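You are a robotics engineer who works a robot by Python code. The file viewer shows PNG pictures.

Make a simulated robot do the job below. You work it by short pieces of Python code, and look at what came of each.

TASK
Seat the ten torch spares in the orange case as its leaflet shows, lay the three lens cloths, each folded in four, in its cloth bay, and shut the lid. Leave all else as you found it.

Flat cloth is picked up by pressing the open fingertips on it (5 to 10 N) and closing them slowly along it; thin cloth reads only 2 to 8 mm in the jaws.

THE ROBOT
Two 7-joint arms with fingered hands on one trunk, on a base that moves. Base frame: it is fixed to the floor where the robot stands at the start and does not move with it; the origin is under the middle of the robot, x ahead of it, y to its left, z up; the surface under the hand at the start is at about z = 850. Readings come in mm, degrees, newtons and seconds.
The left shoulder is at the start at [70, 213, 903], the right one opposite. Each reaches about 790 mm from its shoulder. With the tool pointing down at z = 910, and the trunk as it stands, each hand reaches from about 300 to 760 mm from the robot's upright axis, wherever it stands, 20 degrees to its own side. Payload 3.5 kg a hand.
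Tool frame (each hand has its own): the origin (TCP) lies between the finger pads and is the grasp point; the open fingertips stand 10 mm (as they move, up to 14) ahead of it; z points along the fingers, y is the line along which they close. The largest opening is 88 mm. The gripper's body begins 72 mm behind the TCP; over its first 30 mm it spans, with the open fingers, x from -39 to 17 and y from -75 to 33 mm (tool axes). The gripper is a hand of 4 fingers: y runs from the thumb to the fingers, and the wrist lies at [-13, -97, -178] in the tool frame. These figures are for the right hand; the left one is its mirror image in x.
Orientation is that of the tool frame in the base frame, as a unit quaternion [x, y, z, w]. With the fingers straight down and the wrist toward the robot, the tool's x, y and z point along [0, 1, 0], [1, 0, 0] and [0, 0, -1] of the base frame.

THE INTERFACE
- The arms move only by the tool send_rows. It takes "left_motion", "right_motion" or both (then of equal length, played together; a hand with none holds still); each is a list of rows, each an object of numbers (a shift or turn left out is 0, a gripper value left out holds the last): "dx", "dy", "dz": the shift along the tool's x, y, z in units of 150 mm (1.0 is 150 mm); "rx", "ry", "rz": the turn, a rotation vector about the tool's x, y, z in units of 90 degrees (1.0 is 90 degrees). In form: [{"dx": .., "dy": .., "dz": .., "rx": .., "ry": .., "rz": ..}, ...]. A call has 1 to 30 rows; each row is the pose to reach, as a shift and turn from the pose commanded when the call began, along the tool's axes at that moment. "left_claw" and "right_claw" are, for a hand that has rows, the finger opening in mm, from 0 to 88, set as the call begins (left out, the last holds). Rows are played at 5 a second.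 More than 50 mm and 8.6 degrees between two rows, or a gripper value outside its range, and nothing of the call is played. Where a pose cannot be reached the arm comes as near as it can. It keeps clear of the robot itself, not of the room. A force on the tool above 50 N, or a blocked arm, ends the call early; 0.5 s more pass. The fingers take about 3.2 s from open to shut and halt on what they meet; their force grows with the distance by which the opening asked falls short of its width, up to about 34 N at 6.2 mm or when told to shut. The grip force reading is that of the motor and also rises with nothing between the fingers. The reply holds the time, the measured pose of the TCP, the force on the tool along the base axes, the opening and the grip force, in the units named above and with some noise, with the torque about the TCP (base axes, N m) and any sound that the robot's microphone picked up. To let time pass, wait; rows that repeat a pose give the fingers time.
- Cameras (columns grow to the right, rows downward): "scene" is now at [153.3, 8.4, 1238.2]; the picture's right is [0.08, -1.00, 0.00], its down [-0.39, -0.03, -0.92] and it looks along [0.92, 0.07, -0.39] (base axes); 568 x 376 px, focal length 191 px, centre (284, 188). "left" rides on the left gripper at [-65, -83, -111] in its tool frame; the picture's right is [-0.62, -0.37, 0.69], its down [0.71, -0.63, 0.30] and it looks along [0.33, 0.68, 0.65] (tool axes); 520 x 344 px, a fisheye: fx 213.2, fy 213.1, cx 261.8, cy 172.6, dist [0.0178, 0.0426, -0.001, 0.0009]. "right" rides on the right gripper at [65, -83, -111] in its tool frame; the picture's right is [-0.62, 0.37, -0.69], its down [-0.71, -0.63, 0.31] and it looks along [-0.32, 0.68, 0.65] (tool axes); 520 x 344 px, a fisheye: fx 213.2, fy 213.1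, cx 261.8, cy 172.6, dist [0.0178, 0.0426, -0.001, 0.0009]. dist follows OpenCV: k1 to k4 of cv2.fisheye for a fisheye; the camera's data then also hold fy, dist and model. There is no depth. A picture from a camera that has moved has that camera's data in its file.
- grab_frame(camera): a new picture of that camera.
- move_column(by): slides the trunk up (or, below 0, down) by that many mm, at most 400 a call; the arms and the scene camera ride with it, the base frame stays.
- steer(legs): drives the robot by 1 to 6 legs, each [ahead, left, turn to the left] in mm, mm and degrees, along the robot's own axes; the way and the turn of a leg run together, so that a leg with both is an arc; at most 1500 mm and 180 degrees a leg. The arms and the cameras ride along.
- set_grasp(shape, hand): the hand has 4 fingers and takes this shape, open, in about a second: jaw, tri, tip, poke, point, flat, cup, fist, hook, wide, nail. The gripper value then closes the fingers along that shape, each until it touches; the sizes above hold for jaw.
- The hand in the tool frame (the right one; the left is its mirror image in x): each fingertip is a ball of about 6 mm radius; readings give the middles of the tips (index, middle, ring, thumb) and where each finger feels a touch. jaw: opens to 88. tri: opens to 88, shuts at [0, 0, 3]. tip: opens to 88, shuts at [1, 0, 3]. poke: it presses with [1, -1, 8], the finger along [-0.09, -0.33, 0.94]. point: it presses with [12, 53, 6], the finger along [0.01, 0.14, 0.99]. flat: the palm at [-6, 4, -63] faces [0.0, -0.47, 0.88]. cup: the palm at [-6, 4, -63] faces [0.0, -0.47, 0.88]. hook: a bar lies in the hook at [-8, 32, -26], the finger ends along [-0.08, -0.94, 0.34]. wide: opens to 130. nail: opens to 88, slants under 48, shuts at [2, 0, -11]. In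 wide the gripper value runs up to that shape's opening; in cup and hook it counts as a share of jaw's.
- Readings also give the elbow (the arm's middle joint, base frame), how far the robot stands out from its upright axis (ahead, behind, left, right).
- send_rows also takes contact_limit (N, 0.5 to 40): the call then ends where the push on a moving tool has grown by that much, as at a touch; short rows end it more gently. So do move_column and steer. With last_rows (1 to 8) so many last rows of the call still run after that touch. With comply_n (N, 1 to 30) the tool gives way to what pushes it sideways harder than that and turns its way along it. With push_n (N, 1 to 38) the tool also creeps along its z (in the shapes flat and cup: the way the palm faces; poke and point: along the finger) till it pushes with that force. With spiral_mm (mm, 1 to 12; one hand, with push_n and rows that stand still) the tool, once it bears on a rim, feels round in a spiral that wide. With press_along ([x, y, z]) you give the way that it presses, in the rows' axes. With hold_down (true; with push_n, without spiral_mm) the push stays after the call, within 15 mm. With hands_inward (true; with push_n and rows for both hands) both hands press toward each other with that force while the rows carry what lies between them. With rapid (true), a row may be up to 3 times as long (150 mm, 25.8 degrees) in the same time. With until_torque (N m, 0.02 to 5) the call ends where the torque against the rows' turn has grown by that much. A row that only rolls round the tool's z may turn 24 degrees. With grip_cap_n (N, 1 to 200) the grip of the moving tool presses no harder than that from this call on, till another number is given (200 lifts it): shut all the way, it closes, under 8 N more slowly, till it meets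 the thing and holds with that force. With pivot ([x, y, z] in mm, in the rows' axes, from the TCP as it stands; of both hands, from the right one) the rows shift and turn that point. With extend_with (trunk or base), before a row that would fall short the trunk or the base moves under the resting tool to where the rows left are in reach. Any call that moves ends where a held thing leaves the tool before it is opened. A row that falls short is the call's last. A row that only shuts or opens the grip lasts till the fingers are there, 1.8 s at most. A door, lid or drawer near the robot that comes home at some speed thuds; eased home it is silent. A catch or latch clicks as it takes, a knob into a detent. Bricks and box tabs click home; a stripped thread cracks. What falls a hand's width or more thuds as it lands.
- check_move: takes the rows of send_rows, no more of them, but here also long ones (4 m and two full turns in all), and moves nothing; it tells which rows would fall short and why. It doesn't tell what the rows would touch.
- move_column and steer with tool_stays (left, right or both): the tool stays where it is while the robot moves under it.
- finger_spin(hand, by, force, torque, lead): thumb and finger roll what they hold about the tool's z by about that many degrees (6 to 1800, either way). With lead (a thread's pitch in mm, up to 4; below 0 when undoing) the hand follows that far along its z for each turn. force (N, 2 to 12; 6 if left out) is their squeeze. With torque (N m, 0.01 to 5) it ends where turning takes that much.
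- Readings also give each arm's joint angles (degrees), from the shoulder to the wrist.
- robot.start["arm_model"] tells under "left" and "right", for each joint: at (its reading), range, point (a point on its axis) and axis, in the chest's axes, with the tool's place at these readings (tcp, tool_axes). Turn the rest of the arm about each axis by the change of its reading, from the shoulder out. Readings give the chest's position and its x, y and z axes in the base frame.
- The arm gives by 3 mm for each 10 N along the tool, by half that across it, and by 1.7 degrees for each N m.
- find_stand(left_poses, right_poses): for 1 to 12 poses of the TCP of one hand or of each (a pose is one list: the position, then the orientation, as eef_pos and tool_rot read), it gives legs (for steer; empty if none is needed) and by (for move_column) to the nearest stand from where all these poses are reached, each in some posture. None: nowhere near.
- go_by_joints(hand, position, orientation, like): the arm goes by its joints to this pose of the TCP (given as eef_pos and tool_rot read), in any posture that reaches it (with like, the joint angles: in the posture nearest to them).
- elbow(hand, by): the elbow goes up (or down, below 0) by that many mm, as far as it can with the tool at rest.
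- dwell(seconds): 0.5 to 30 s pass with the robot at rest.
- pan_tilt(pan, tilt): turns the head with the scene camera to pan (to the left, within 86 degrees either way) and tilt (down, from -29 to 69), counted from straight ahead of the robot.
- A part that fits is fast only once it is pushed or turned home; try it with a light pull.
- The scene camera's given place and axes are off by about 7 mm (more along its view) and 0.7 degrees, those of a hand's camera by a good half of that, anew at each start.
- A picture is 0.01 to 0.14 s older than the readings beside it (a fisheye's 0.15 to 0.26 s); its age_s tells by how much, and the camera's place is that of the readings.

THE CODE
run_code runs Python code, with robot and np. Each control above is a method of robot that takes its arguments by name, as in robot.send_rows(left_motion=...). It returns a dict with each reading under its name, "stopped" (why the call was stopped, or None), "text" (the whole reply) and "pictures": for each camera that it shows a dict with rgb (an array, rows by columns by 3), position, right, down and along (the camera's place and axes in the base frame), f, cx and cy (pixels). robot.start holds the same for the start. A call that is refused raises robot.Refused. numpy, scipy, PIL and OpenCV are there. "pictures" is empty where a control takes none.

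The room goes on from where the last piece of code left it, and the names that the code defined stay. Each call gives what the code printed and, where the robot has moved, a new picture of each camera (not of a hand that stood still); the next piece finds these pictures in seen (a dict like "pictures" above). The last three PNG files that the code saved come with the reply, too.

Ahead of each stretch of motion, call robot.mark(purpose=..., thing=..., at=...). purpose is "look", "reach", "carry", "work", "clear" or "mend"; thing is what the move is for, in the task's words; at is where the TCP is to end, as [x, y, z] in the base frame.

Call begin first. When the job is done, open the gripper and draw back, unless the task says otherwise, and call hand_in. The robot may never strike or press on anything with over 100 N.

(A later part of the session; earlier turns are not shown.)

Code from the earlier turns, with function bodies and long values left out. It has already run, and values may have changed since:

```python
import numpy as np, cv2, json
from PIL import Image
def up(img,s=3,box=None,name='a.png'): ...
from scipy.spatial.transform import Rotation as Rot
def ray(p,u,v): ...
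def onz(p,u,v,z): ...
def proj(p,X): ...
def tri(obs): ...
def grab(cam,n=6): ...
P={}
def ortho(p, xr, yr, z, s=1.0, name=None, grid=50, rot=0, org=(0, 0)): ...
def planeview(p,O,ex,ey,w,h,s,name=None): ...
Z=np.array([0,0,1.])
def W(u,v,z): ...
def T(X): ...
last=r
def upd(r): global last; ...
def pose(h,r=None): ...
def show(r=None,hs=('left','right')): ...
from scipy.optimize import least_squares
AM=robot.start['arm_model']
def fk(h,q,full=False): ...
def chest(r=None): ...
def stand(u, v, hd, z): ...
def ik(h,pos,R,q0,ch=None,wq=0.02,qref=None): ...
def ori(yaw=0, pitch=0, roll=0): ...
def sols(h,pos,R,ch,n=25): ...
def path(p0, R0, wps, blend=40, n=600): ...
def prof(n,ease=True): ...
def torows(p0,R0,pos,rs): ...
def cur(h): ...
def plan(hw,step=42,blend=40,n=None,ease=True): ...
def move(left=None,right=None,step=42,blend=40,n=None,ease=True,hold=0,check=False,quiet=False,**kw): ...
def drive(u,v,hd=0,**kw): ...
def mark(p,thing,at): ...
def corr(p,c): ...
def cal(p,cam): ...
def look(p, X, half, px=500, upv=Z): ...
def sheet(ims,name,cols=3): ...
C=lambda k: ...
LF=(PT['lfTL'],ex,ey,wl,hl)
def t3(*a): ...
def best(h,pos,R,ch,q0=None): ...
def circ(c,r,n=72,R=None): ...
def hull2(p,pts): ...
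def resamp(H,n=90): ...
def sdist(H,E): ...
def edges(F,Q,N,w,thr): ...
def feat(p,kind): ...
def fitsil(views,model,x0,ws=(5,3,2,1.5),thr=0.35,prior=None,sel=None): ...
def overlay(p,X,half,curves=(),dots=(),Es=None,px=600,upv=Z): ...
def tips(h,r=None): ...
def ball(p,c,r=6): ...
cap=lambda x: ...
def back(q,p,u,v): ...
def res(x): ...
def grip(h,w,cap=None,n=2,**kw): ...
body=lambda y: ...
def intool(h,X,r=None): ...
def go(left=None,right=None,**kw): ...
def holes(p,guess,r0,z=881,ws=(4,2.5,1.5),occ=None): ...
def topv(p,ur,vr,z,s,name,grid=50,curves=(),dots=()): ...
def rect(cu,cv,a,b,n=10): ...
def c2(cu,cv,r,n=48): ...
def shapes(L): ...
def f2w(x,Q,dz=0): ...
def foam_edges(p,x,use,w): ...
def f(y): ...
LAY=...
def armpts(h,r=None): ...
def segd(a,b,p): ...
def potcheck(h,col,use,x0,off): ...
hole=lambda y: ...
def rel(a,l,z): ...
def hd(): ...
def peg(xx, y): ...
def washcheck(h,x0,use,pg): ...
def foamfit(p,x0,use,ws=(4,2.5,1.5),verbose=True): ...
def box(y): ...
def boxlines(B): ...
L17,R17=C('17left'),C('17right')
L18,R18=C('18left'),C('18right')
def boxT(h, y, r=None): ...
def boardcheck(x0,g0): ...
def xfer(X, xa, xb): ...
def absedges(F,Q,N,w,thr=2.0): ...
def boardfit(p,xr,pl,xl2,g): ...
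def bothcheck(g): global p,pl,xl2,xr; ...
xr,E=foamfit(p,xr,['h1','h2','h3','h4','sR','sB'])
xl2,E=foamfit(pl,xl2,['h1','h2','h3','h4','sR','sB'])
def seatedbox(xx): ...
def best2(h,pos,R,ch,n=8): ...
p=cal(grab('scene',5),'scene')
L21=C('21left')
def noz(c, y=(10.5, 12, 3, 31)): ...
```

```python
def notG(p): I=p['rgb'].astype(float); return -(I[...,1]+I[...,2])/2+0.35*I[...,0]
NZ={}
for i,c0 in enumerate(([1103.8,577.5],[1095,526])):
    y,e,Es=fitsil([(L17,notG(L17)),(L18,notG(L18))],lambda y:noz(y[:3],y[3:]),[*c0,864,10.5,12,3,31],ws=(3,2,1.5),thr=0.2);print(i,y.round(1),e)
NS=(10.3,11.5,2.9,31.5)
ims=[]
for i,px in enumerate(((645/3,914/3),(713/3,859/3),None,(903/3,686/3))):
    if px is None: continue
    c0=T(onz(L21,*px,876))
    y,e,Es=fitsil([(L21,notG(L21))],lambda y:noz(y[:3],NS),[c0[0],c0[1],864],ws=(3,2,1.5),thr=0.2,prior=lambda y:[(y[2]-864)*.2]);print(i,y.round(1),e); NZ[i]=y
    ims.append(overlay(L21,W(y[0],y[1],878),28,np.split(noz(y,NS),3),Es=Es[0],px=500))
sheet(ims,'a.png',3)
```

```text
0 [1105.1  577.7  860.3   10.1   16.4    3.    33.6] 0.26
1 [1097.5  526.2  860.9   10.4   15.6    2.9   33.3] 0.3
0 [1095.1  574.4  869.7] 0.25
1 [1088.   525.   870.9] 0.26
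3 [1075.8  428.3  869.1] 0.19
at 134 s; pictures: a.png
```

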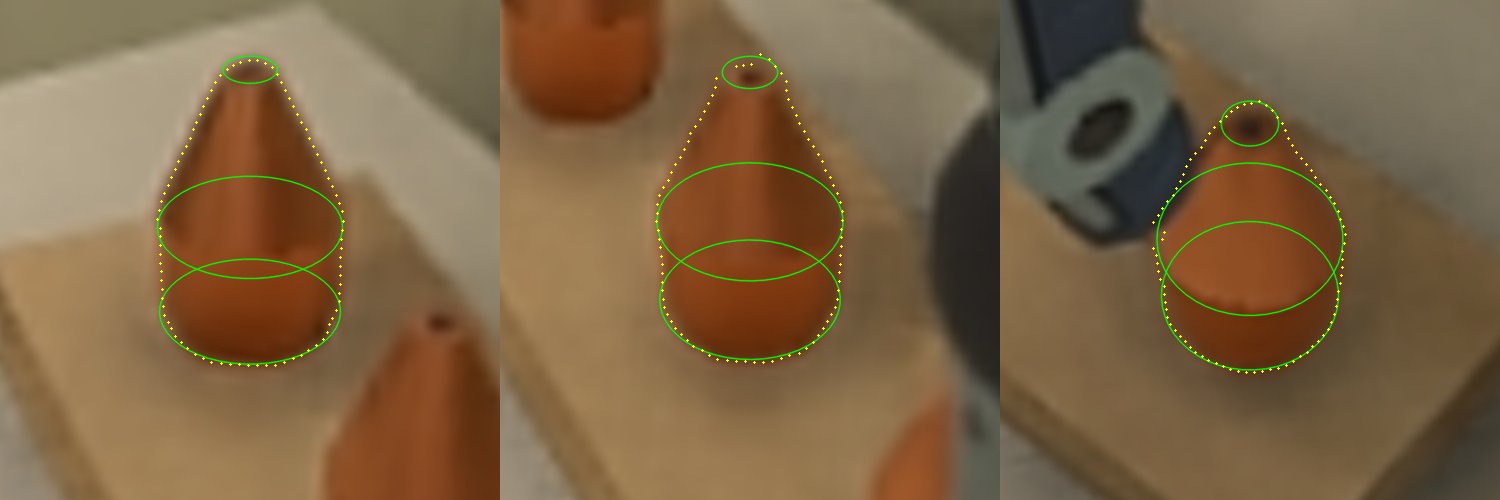

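```python
VS=[L17,L18,L21]; vis={0:[0,1,2],1:[0,1,2],3:[0,2]}; ids=[0,1,3]
x=np.r_[1101,577,1094,526,1080,426,864, 10.2,15,2.9,33.5, np.zeros(9)]
def mdl(x,i,k): j=ids.index(i); return noz([x[2*j],x[2*j+1],x[6]],x[7:11])+x[11+3*k:14+3*k]
for it,w in enumerate((5,3,2,1.5,1.5)):
    Es={(i,k):(edges(notG(VS[k]),*resamp(hull2(VS[k],mdl(x,i,k)),70),w,0.2) if it<3 else absedges(VS[k]['rgb'][...,1].astype(float),*resamp(hull2(VS[k],mdl(x,i,k)),70),w)) for i in ids for k in vis[i]}
    f=lambda y:np.r_[np.concatenate([sdist(hull2(VS[k],mdl(y,i,k)),E) for (i,k),E in Es.items()])*.5,y[11:]/2.5]
    s_=least_squares(f,x,loss='soft_l1',f_scale=0.3); x=s_.x
print(x.round(1),np.median(abs(s_.fun)))
NS=tuple(x[7:11])
for i in ids: print(i,T(mdl(x,i,2)[:48].mean(0)))
sheet([overlay(VS[k],mdl(x,i,k).mean(0),28,np.split(mdl(x,i,k),3),Es=Es[(i,k)],px=500) for i,k in ((0,1),(0,2),(3,2))],'a.png',3)
b=onz(L21,1045/3,701/3,850); o,d=ray(L21,1036/3,697/3); t=((b-o)[:2]@d[:2])/(d[:2]@d[:2]); print('rack corner',T(b),T(o+t*d))
```

```text
[ 1.0962e+03  5.7640e+02  1.0893e+03  5.2670e+02  1.0756e+03  4.2690e+02
  8.6640e+02  1.0100e+01  1.5100e+01  3.2000e+00  3.1600e+01  1.0000e-01
 -1.1000e+00  1.1000e+00 -7.0000e-01 -1.0000e-01 -7.0000e-01  5.0000e-01
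  1.9000e+00 -1.0000e-01] 0.08414713600993864
0 [1097.2  578.1  866.3]
1 [1090.4  528.4  866.3]
3 [1076.7  428.6  866.3]
rack corner [1048.9  407.4  850. ] [1049.2  406.8  857.6]
at 134 s; pictures: a.png
```

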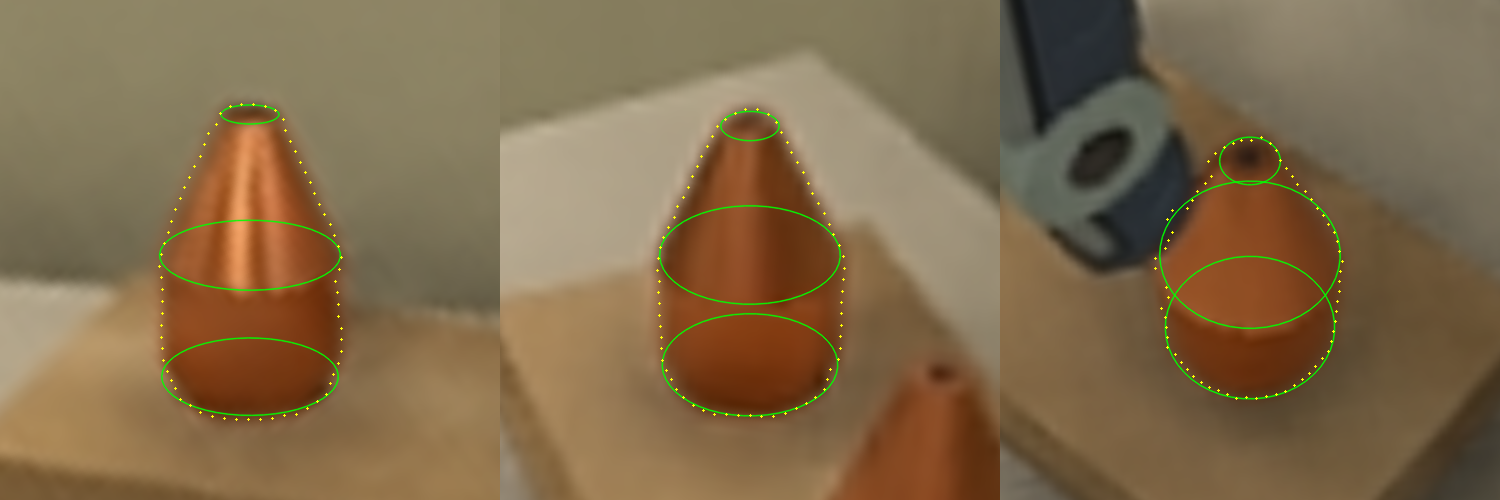

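```python
NS=(10.3,15.0,3.2,31.8)
def nozfit(p,c0,zs=0.3):
    y=np.array(c0,float); G=p['rgb'][...,1].astype(float)
    for it,w in enumerate((6,3,2,1.5)):
        Q,N=resamp(hull2(p,noz(y,NS)),90)
        E=edges(notG(p),Q,N,w,0.2) if it<3 else absedges(G,Q,N,w)
        s_=least_squares(lambda t:np.r_[sdist(hull2(p,noz(t,NS)),E),(t[2]-c0[2])*zs],y,loss='cauchy',f_scale=0.4); y=s_.x
    return y,E
mark('reach','nozzle torch spare',W(1076.7,428.6,879))
go(left=[(W(1076.7,428.6,905),ori(-10)),(W(1076.7,428.6,879),ori(-10))],step=16,blend=10)
p=cal(grab('left',4),'left'); y,E=nozfit(p,[1076.7,428.6,866.3],1.0); print(y.round(1),intool('left',W(*y)),last['left_fingertips'])
Image.fromarray(overlay(p,W(y[0],y[1],878),40,np.split(noz(y,NS),3)+[ball(p,t) for t in tips('left')[[0,1,3]]],Es=E,px=800)).save('a.png')
```

```text
t 135.0 stopped: None base [188.6, 406.1, -4.6] chest z 1183.3
left uvz [1077.2  429.2  878.9] q [0.655, 0.755, 0.005, 0.002] F [-0.1, -0.1, 0.3] M [-0.01, 0.01, 0.0] w 39.4 g 0.2 J [101.8, 30.7, 29.5, 53.8, 21.1, -8.1, -33.9] elb [ 741.4  527.6 1212. ]
  > left joints allow a turn about the tool's z of: [40.0, -40.0]
[1077.8  430.6  863.9] [ 1.43  0.25 15.02] [[-7.4, 25.5, 3.4], [8.4, 26.3, 3.0], [20.7, -7.0, -46.4], [-0.1, -26.5, 2.7]]
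at 135 s; pictures: scene, left, a.png
```

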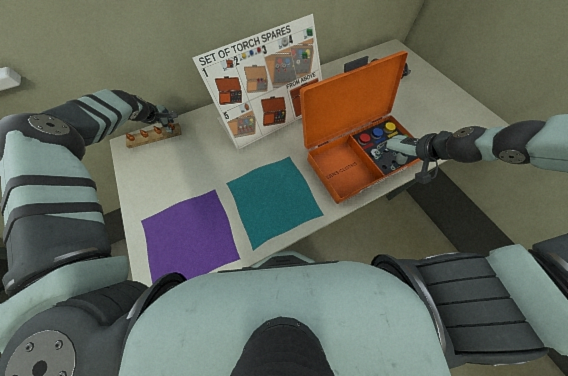

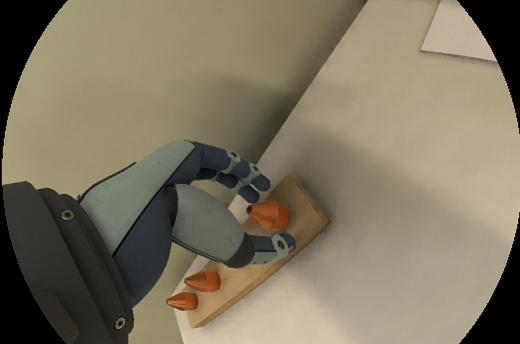

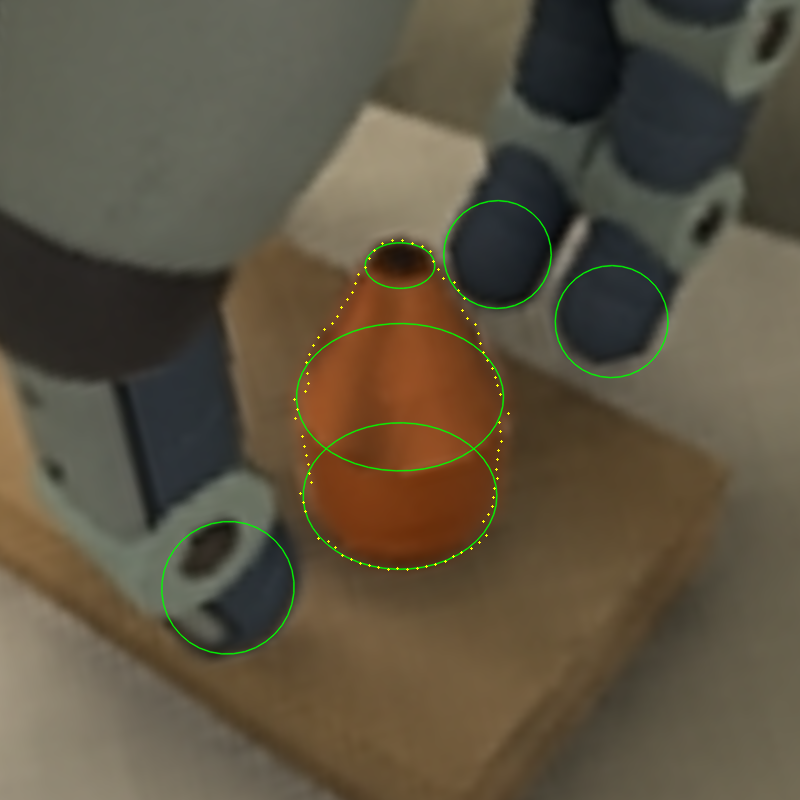

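```python
move(left=[(W(1077.3,430,877),ori(-10))],n=1,hold=4,left_claw=5,grip_cap_n=12); print(last['left_fingertips'])
mark('carry','nozzle torch spare',W(553,-309,895))
go(left=[(W(1077.3,430,888),ori(-10)),(W(1077.3,430,925),ori(-10))],step=9,ease=False)
p=cal(grab('left',4),'left'); tp=T(pose('left')[0]); y,E=nozfit(p,[tp[0],tp[1],tp[2]-12],1.0); print(y.round(1),intool('left',W(*y)))
Image.fromarray(overlay(p,W(y[0],y[1],y[2]+5),40,np.split(noz(y,NS),3),Es=E,px=900)).save('a.png')
```

```text
t 136.5 stopped: None base [188.6, 406.1, -4.6] chest z 1183.3
left uvz [1077.   429.8  877. ] q [0.659, 0.752, -0.002, 0.0] F [-0.2, 0.1, 0.1] M [-0.02, -0.01, -0.01] w 15.4 g 8.4 J [101.1, 30.5, 29.5, 52.5, 20.7, -9.7, -34.3] elb [ 741.1  526.7 1209.2]
  > left_touch: [[-5.3, 9.3, 2.7], [5.2, 8.0, 3.4], -, [-0.5, -9.2, 2.1]]
  > left joints allow a turn about the tool's z of: [40.0, -40.0]
[[-8.5, 12.7, 3.6], [6.5, 11.3, 3.5], [21.1, -6.5, -50.3], [0.0, -14.7, 2.4]]
t 138.2 stopped: None base [188.6, 406.1, -4.6] chest z 1183.2
left uvz [1077.   430.1  924.9] q [0.659, 0.752, -0.002, 0.0] F [0.2, 0.4, -0.2] M [-0.05, 0.04, -0.03] w 14.9 g 8.7 J [108.7, 31.3, 28.3, 56.7, 24.3, -11.5, -34.6] elb [ 735.9  533.4 1242. ]
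  > left_touch: [[-5.6, 9.7, 3.1], [4.0, 7.8, 3.2], -, [-1.0, -10.6, 1.7]]
  > left joints allow a turn about the tool's z of: [40.0, -40.0]
[1064.7  420.9  926.9] [-11.2  -10.41  -1.99]
at 138 s; pictures: scene, left, a.png
```

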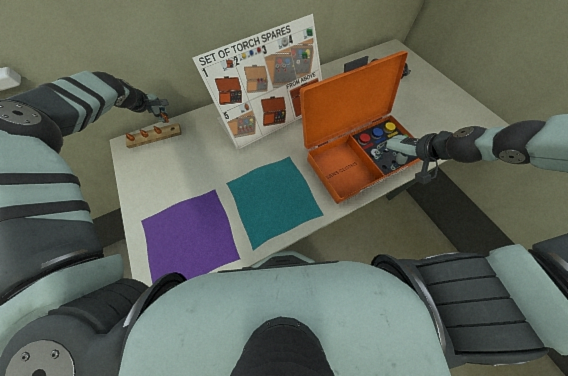

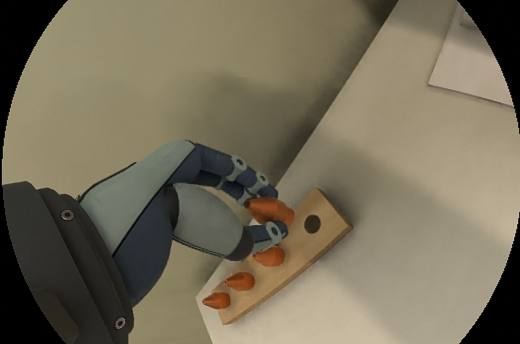

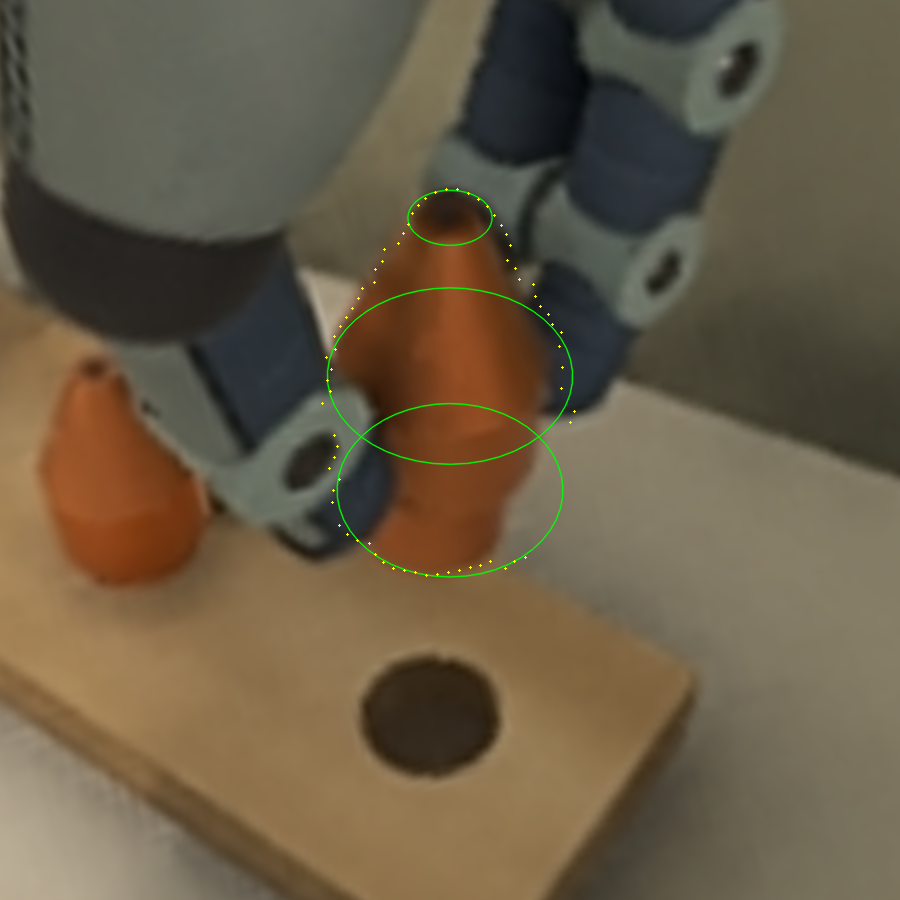

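```python
mark('carry','nozzle torch spare',W(553,-182,895))
go(left=[(W(1040,420,950),ori(-12)),(W(880,370,962),ori(-25)),(rel(400,40,965),ori(-48))],quiet=True)
drive(258,25,-18)
go(left=[(W(560,-175,960),ori(-50)),(W(553,-181,925),ori(-50))],step=35,blend=25)
pl=cal(grab('left',5),'left');p=cal(grab('right',5),'right')
xl,E=foamfit(pl,xl2,['h2','h3','h4','sR','sB']); xr,E=foamfit(p,xr,['h2','h3','h4'])
tp=pose('left')[0]
sheet([look(pl,tp-15*Z,45,800),look(p,xfer(tp-15*Z,xl,xr),45,800)],'a.png',2)
```

```text
stand [254.9  21.5] -18.2 stopped None
t 145.9 stopped: None base [236.4, 97.9, -0.5] chest z 1183.8
left uvz [ 552.8 -182.9  924.3] q [0.876, 0.482, 0.002, -0.001] F [0.0, -0.3, -0.1] M [0.04, 0.01, 0.01] w 13.9 g 8.4 J [125.6, -15.8, 60.9, 121.5, 48.0, 25.0, 12.2] elb [ 578.5   32.8 1334.2]
  > left_touch: [[-5.3, 9.1, 3.1], [3.3, 8.6, 2.9], -, [0.2, -10.3, 2.1]]
  > left joints allow a turn about the tool's z of: [140.0, 0.0]
foam [ 6.7821e+02 -2.4151e+02  8.7953e+02  9.0000e-02 -1.1000e-01  8.0000e-02] med 0.1 {'h2': 60, 'h3': 60, 'h4': 52, 'sR': 19, 'sB': 18}
foam [ 6.8318e+02 -2.4504e+02  8.7896e+02  3.6000e-01 -1.1800e+00 -1.9000e-01] med 0.07 {'h2': 60, 'h3': 60, 'h4': 60}
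at 146 s; pictures: scene, right, left, a.png
```

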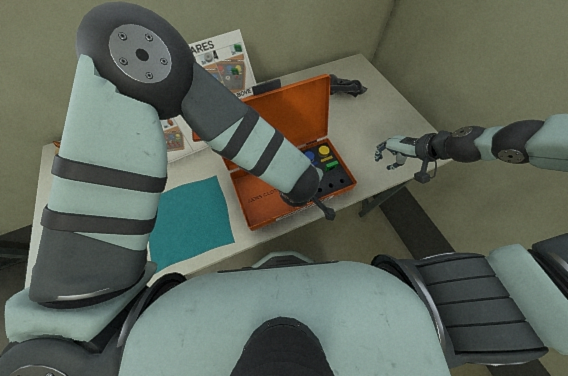

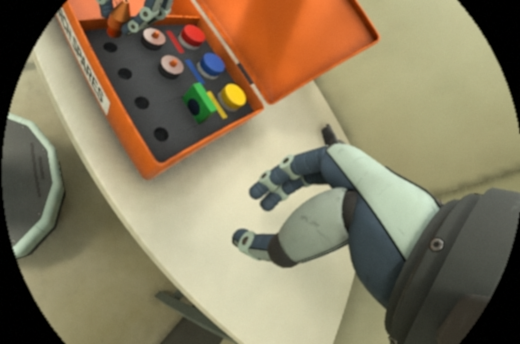

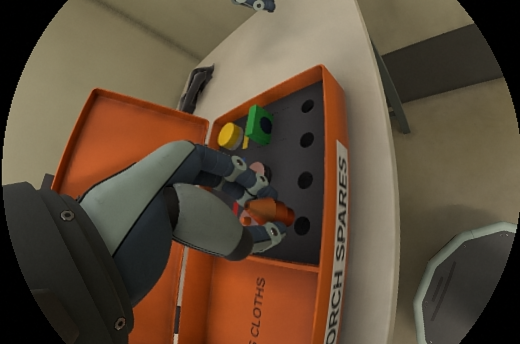

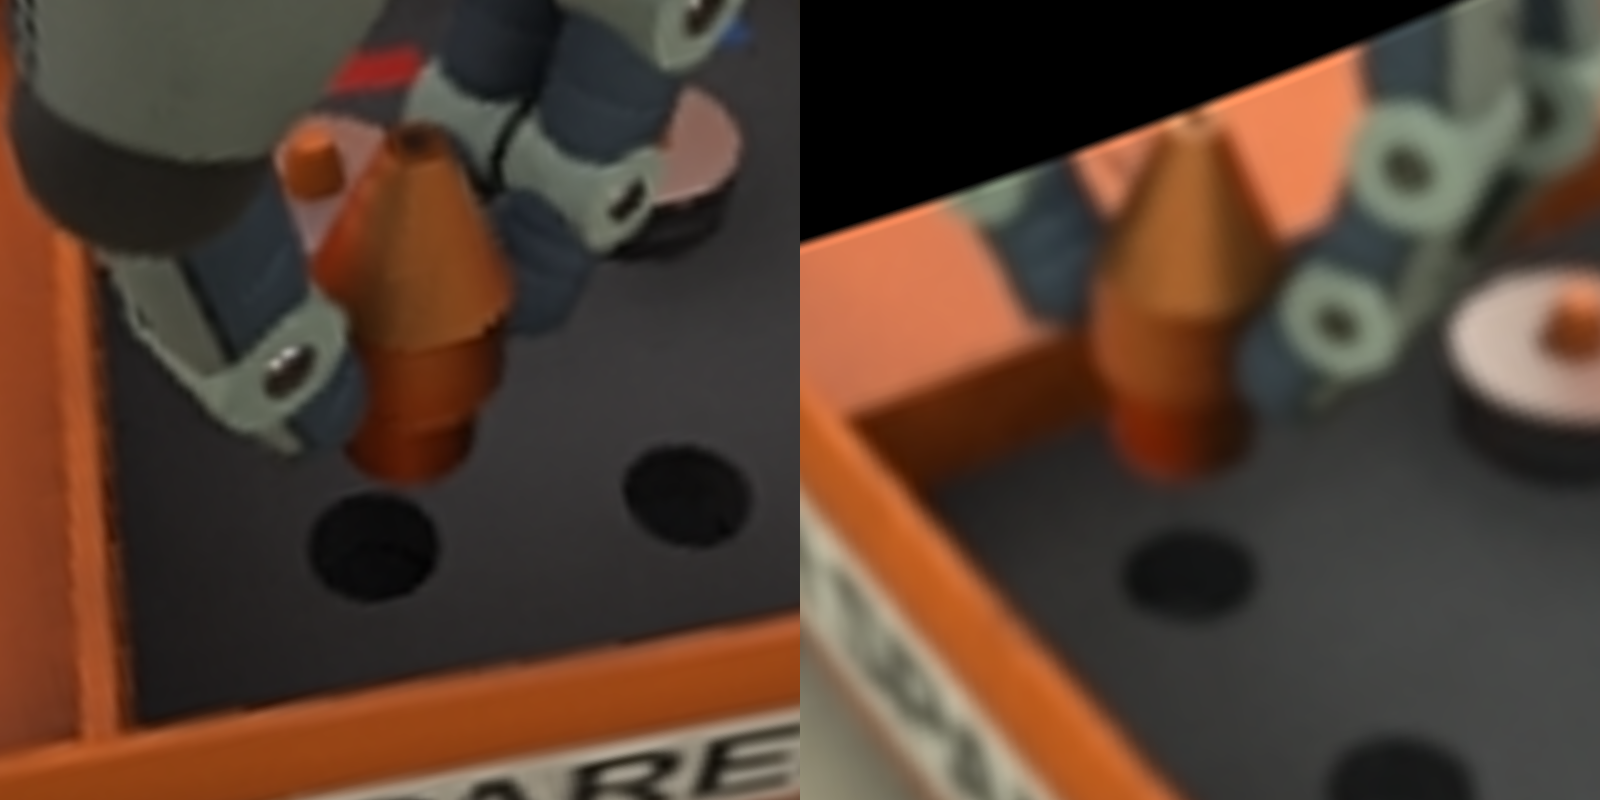

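```python
def w2f(X,xx):
    A=f2w(xx,[[0,0],[1,0],[0,1]]); e1=A[1]-A[0];e2=A[2]-A[0];e1/=np.linalg.norm(e1);e3=np.cross(e1,e2);e3/=np.linalg.norm(e3)
    return (np.array(X)-A[0])@np.array([e1,np.cross(e3,e1),e3]).T
def camto(p,xa,xb):
    q=dict(p); o=xfer(np.array(p['position']),xa,xb)
    for k in('right','down','along'): q[k]=xfer(np.array(p['position'])+p[k],xa,xb)-o
    q['position']=o; return q
HL=lambda i:[LAY['hu'],LAY['hv']+(2.5-i)*LAY['hs']]
def flat(p,x0,use,tilt):  # foam fit with the tilt held near this camera's usual value
    x,Es=foamfit(p,x0,use,verbose=False); S=shapes(LAY)
    s_=least_squares(lambda y:np.r_[np.concatenate([sdist(hull2(p,f2w(y,S[n])),E) for n,E in Es.items()]),(y[4:]-tilt)*8],x,loss='soft_l1',f_scale=0.3)
    print('foam',s_.x.round(2),np.median(abs(s_.fun)).round(2),{n:len(E) for n,E in Es.items()}); return s_.x
TL,TR_=np.array([.15,-.12]),np.array([.15,-.42])
xl=flat(pl,xl,['h1','h2','h3','h4'],TL); xr=flat(p,xr,['h1','h2','h3','h4','sB'],TR_)
pr=camto(p,xr,xl)
ql=look(pl,tp-15*Z,45,800); qr=look(p,xfer(tp-15*Z,xl,xr),45,800)
sheet([ql,qr],'a.png',2)
def nozT(y,part):  # foot centre in the tool frame, lean in deg
    pT,R=pose('left'); Rb=Rot.from_rotvec(np.radians([y[3],y[4],0])); L=y[5]
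    prof_={'stem':[(y[6],0),(y[6],8)],'body':[(10.0,L-26),(10.3,L-16.8),(3.2,L)]}[part]
    loc=np.vstack([circ([0,0,-h],r,40) for r,h in prof_]); return pT+R.apply(Rb.apply(loc)+y[:3])
def nozhand(pl,pr,y0,fix=True):
    y=np.array(y0,float)
    for w in (4,2.5,1.5):
        Es={}
        for k,q in enumerate((pl,pr)):
            if q is None: continue
            F=q['rgb'][...,0].astype(float); ax=proj(q,nozT(y,'stem')[:40].mean(0)); tipx=proj(q,nozT(y,'body')[80:].mean(0)); dn=(ax-tipx)/np.linalg.norm(ax-tipx)
            Q,N=resamp(hull2(q,nozT(y,'stem')),50); m=N@dn>-0.15; Es[k,'stem']=edges(F,Q[m],N[m],w,0.3)
            Q,N=resamp(hull2(q,nozT(y,'body')),70); m=(N@dn<0.1)&(Q[:,1]>3); Es[k,'body']=absedges(feat(q,'bright'),Q[m],N[m],min(w,2.5),3)
        f=lambda t:np.r_[np.concatenate([sdist(hull2((pl,pr)[k],nozT(t,pt)),E)*(1 if pt=='stem' else .6) for (k,pt),E in Es.items()]),(t[5]-y0[5])*(3 if fix else .3),(t[6]-y0[6])*(10 if fix else .5),t[3:5]*.1]
        s_=least_squares(f,y,loss='cauchy',f_scale=.4); y=s_.x
    return y,Es
def nozshow(y,Es,hi):
    foot=nozT(y,'stem')[:40].mean(0); tip=nozT(y,'body')[80:].mean(0); d=w2f(foot,xl)-np.r_[HL(hi),0]
    print('nozzle',y.round(2),'foot-hole',d.round(1),'tip-foot',(w2f(tip,xl)-w2f(foot,xl)).round(1),'tcp',T(pose('left')[0]))
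    sheet([overlay(q,foot+8*Z,40,np.split(nozT(y,'stem'),2)+np.split(nozT(y,'body'),3)+[f2w(xl,shapes(LAY)['h%d'%hi])],Es=np.vstack([Es[k,'stem'],Es[k,'body']]),px=800) for k,q in enumerate((pl,pr))],'a.png',2)
    return d
yN,Es=nozhand(pl,pr,[-1,-1,24,0,0,44,7.7],False); d=nozshow(yN,Es,1)
```

```text
foam [ 6.7840e+02 -2.4179e+02  8.7954e+02  3.0000e-02  1.6000e-01 -8.0000e-02] 0.12 {'h1': 54, 'h2': 60, 'h3': 60, 'h4': 52}
foam [ 6.8317e+02 -2.4521e+02  8.8037e+02  2.7000e-01  1.1000e-01 -4.1000e-01] 0.08 {'h1': 60, 'h2': 60, 'h3': 60, 'h4': 60, 'sB': 57}
nozzle [ 0.82 -1.61 20.87  3.58  3.67 43.12  8.08] foot-hole [-1.8 -1.4 24.2] tip-foot [-0.4 -4.  42.9] tcp [ 552.8 -182.9  924.3]
at 146 s; pictures: a.png
```

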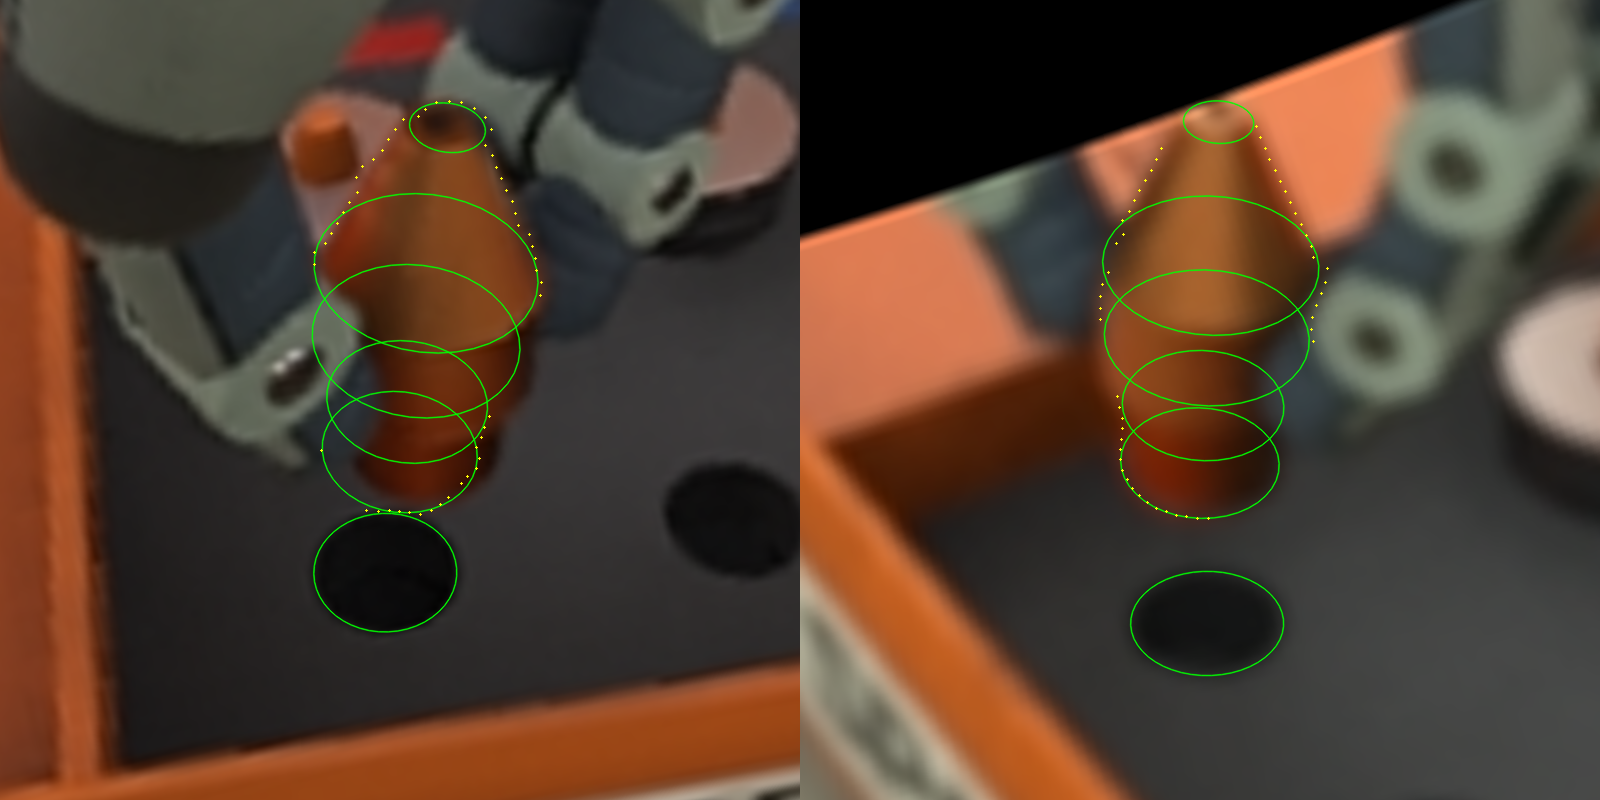

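```python
qr2=camto(qr,xr,xl)
foot,e1=tri([(ql,410,437),(qr2,381,440)]); tip,e2=tri([(ql,415,143),(qr2,396,124)])
print((w2f(foot,xl)-np.r_[HL(1),0]).round(1),e1,(w2f(tip,xl)-w2f(foot,xl)).round(1),e2,intool('left',foot),intool('left',tip))
def nozhand(pl,pr,y0,fix=True):
    y=np.array(y0,float)
    for w in (3,2,1.5):
        Es={}
        for k,q in enumerate((pl,pr)):
            if q is None: continue
            I=q['rgb'].astype(float); F=np.minimum((I[...,0]-I[...,2])/(I.sum(-1)+30),0.32)*200
            ax=proj(q,nozT(y,'stem')[:40].mean(0)); tipx=proj(q,nozT(y,'body')[80:].mean(0)); dn=(ax-tipx)/np.linalg.norm(ax-tipx)
            Q,N=resamp(hull2(q,nozT(y,'stem')),50); m=(N@dn>0.05); Es[k,'stem']=edges(F,Q[m],N[m],w,0.3)
            Q,N=resamp(hull2(q,nozT(y,'body')),70); m=(N@dn<0.0)&(Q[:,1]>3); Es[k,'body']=absedges(feat(q,'bright'),Q[m],N[m],min(w,2),3)
        f=lambda t:np.r_[np.concatenate([sdist(hull2((pl,pr)[k],nozT(t,pt)),E)*(1 if pt=='stem' else .6) for (k,pt),E in Es.items()]),(t[5]-y0[5])*(3 if fix else .3),(t[6]-y0[6])*(10 if fix else .5),t[3:5]*.1]
        s_=least_squares(f,y,loss='cauchy',f_scale=.4); y=s_.x
    return y,Es
yN,Es=nozhand(pl,pr,[*intool('left',foot),0,0,42,7.5],False); d=nozshow(yN,Es,1)
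```

```text
[-4.3 -3.9 26.2] [0.3, 0.3] [ 1.8 -0.6 41.4] [0.2, 0.2] [-2.69 -1.31 18.79] [ -1.54   0.22 -22.61]
nozzle [-2.27 -1.27 19.6   2.94 -1.87 41.73  6.87] foot-hole [-3.9 -3.7 25.4] tip-foot [ 2.4 -0.9 41.7] tcp [ 552.8 -182.9  924.3]
at 146 s; pictures: a.png
```

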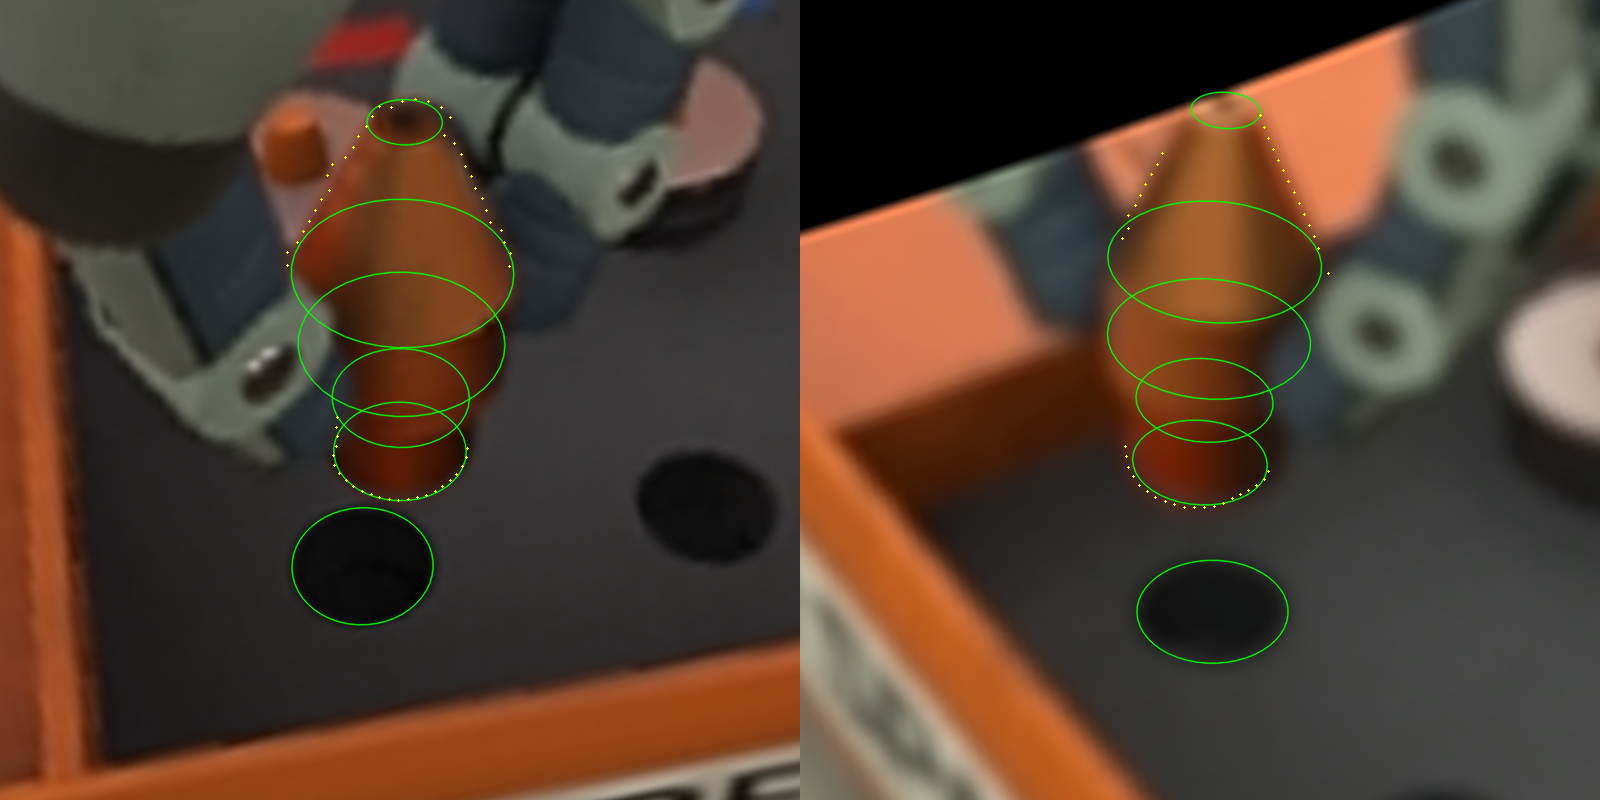

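```python
def nozcheck(hi,useL,useR):
    global pl,p,pr,xl,xr,yN
    pl=cal(grab('left',5),'left');p=cal(grab('right',5),'right')
    xl=flat(pl,xl,useL,TL); xr=flat(p,xr,useR,TR_); pr=camto(p,xr,xl)
    y0=yN.copy(); y0[5]=41.7;y0[6]=7.0
    yN,Es=nozhand(pl,pr,y0,True); return nozshow(yN,Es,hi)
def shift(h,du,dv,dz): return pose(h)[0]+W(du,dv,dz)
go(left=[(shift('left',3.9,3.7,-8),ori(-50)),(shift('left',3.9,3.7,-19),ori(-50))],step=8,blend=4,hold=1)
d=nozcheck(1,['h2','h3','h4'],['h2','h3','h4','sB'])
```

```text
t 147.0 stopped: None base [236.4, 97.9, -0.5] chest z 1183.7
left uvz [ 557.2 -179.1  905.8] q [0.876, 0.482, -0.001, -0.001] F [0.1, -0.3, -0.4] M [0.04, 0.01, 0.0] w 13.9 g 8.4 J [119.7, -14.2, 59.8, 120.7, 49.6, 28.8, 9.2] elb [ 597.1   35.1 1310. ]
  > left_touch: [[-5.5, 9.4, 3.3], [4.0, 8.7, 3.0], -, [-1.1, -11.1, 2.2]]
  > left joints allow a turn about the tool's z of: [140.0, -10.0]
foam [ 6.7785e+02 -2.4214e+02  8.7958e+02  4.0000e-02  1.6000e-01 -1.0000e-01] 0.13 {'h2': 60, 'h3': 58, 'h4': 60}
foam [ 6.8238e+02 -2.4533e+02  8.8045e+02  3.2000e-01  1.3000e-01 -4.0000e-01] 0.07 {'h2': 60, 'h3': 60, 'h4': 60, 'sB': 57}
nozzle [-1.55 -0.26 22.23  1.74 -1.54 43.39  6.99] foot-hole [2.  0.2 4.3] tip-foot [ 2.  -0.4 43.3] tcp [ 557.2 -179.1  905.8]
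at 147 s; pictures: scene, left, a.png
```

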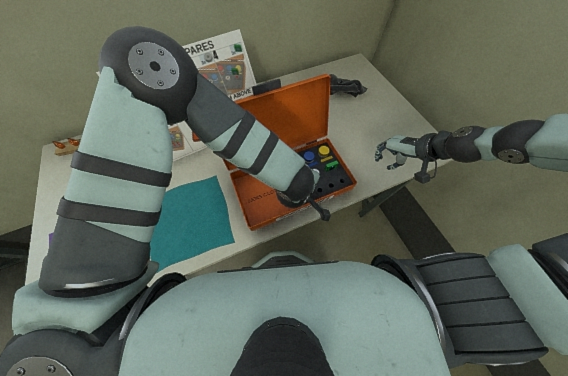

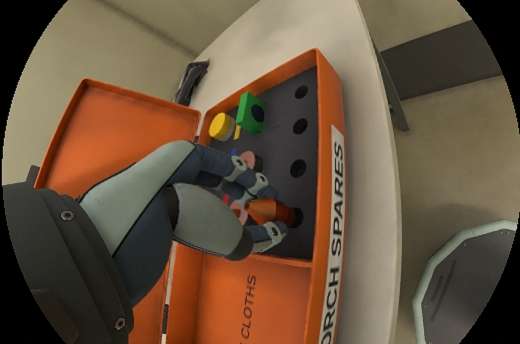

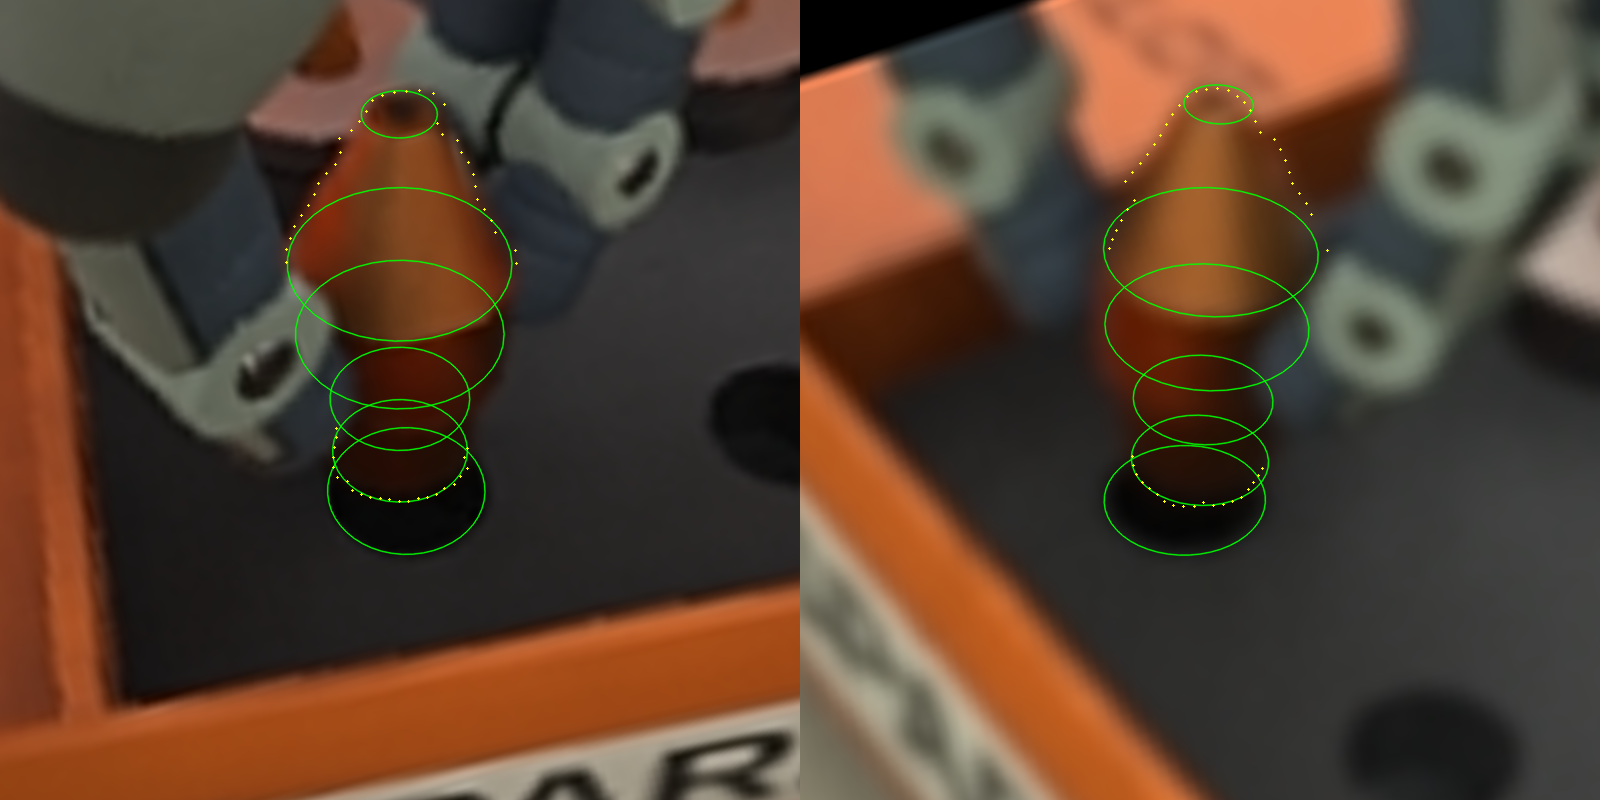

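```python
go(left=[(shift('left',-1.6,-0.3,-1),ori(-50)),(shift('left',-1.6,-0.3,-22),ori(-50))],step=3,blend=1,ease=False,contact_limit=4)
def twoviews(hi):
    a=cal(grab('left',4),'left');b=cal(grab('right',4),'right'); sheet([look(a,f2w(xl,HL(hi),12)[0],40,700),look(b,f2w(xr,HL(hi),12)[0],40,700)],'a.png',2); return a,b
a,b=twoviews(1)
```

```text
t 149.2 stopped: stopped in row 8 (left hand): the force on the tool changed by as much as was asked; the commanded pose now lies on the row's line, as far along as the tool got base [236.4, 97.9, -0.5] chest z 1184.1
left uvz [ 555.9 -179.5  889.2] q [0.876, 0.482, -0.002, -0.001] F [-0.2, -0.1, 0.2] M [-0.01, -0.01, 0.0] w 13.2 g 9.4 J [114.1, -13.8, 59.8, 119.1, 52.2, 32.1, 7.4] elb [ 609.    33.4 1286. ]
  > left_touch: [[-6.2, 9.5, 3.9], [3.9, 7.0, 2.8], -, [-1.2, -10.6, 2.6]]
  > left joints allow a turn about the tool's z of: [140.0, -10.0]
  > stopped in row 8 (left hand): the force on the tool changed by as much as was asked; the commanded pose now lies on the row's line, as far along as the tool got
at 149 s; pictures: scene, left, a.png
```

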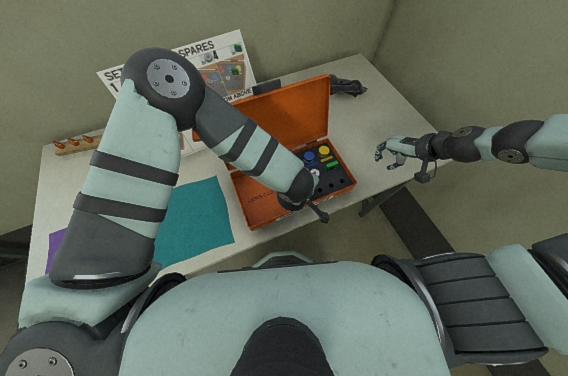

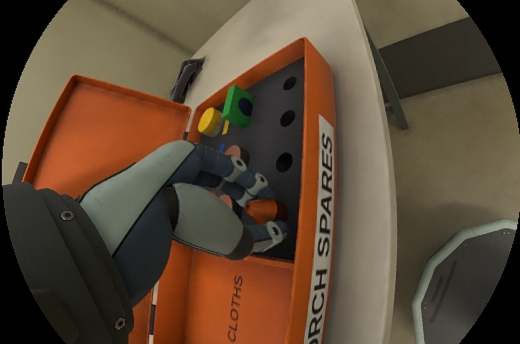

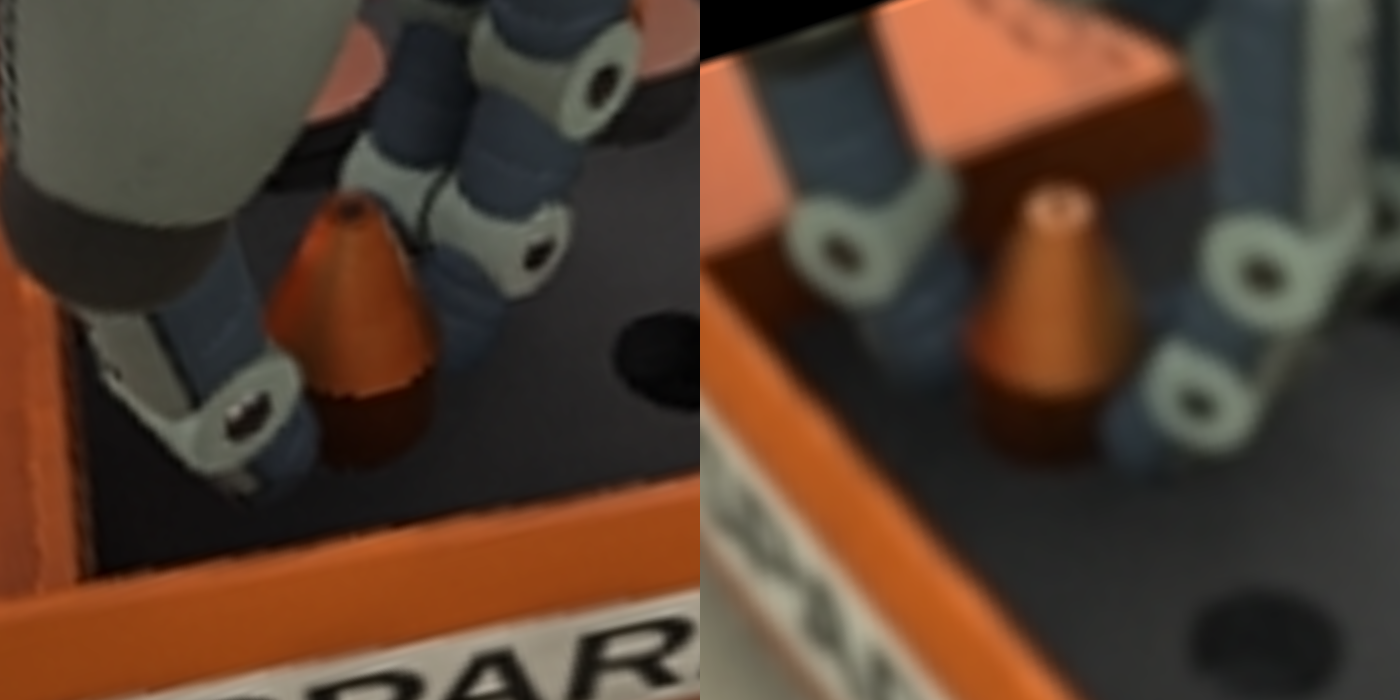

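```python
def letgo_noz(yaw):
    mark('clear','nozzle torch spare',rel(400,60,965))
    r=upd(robot.send_rows(left_motion=[{'dz':-0.3/150}]*2,left_claw=27))
    go(left=[(shift('left',0,0,50),ori(yaw)),(rel(405,70,965),ori(-40))],blend=18,step=36,left_claw=38,quiet=True)
def toRack(c,yaw):
    mark('reach','nozzle torch spare',W(c[0],c[1],878))
    drive(302,330,-22)
    go(left=[(W(880,max(370,c[1]-110),960),ori(-18)),(W(c[0]-35,c[1]-8,948),ori(yaw)),(W(c[0]-2,c[1]-3,922),ori(yaw))])
    p=cal(grab('left',4),'left'); y,E=nozfit(p,[c[0],c[1],865.3],3.0); print('nozzle',y.round(1))
    Image.fromarray(overlay(p,W(y[0],y[1],878),40,np.split(noz(y,NS),3),Es=E,px=700)).save('b.png'); return y
letgo_noz(-50)
b=cal(grab('right',5),'right'); Image.fromarray(look(b,f2w(xr,HL(1),12)[0],50,700)['rgb']).save('a.png')
y=toRack([1083.5,478.5],-5)
```

```text
stand [302.4 334. ] -21.8 stopped None
t 158.8 stopped: None base [186.5, 410.3, -4.1] chest z 1183.6
left uvz [1081.2  476.6  921.5] q [0.625, 0.781, -0.002, 0.001] F [-0.3, -0.1, 0.0] M [0.0, -0.04, -0.01] w 36.0 g 0.0 J [105.4, 36.8, 39.1, 54.4, 32.0, -7.9, -41.8] elb [ 734.4  567.7 1228. ]
  > left joints allow a turn about the tool's z of: [40.0, -40.0]
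nozzle [1083.6  478.5  865.2]
at 159 s; pictures: scene, right, left, a.png, b.png
```

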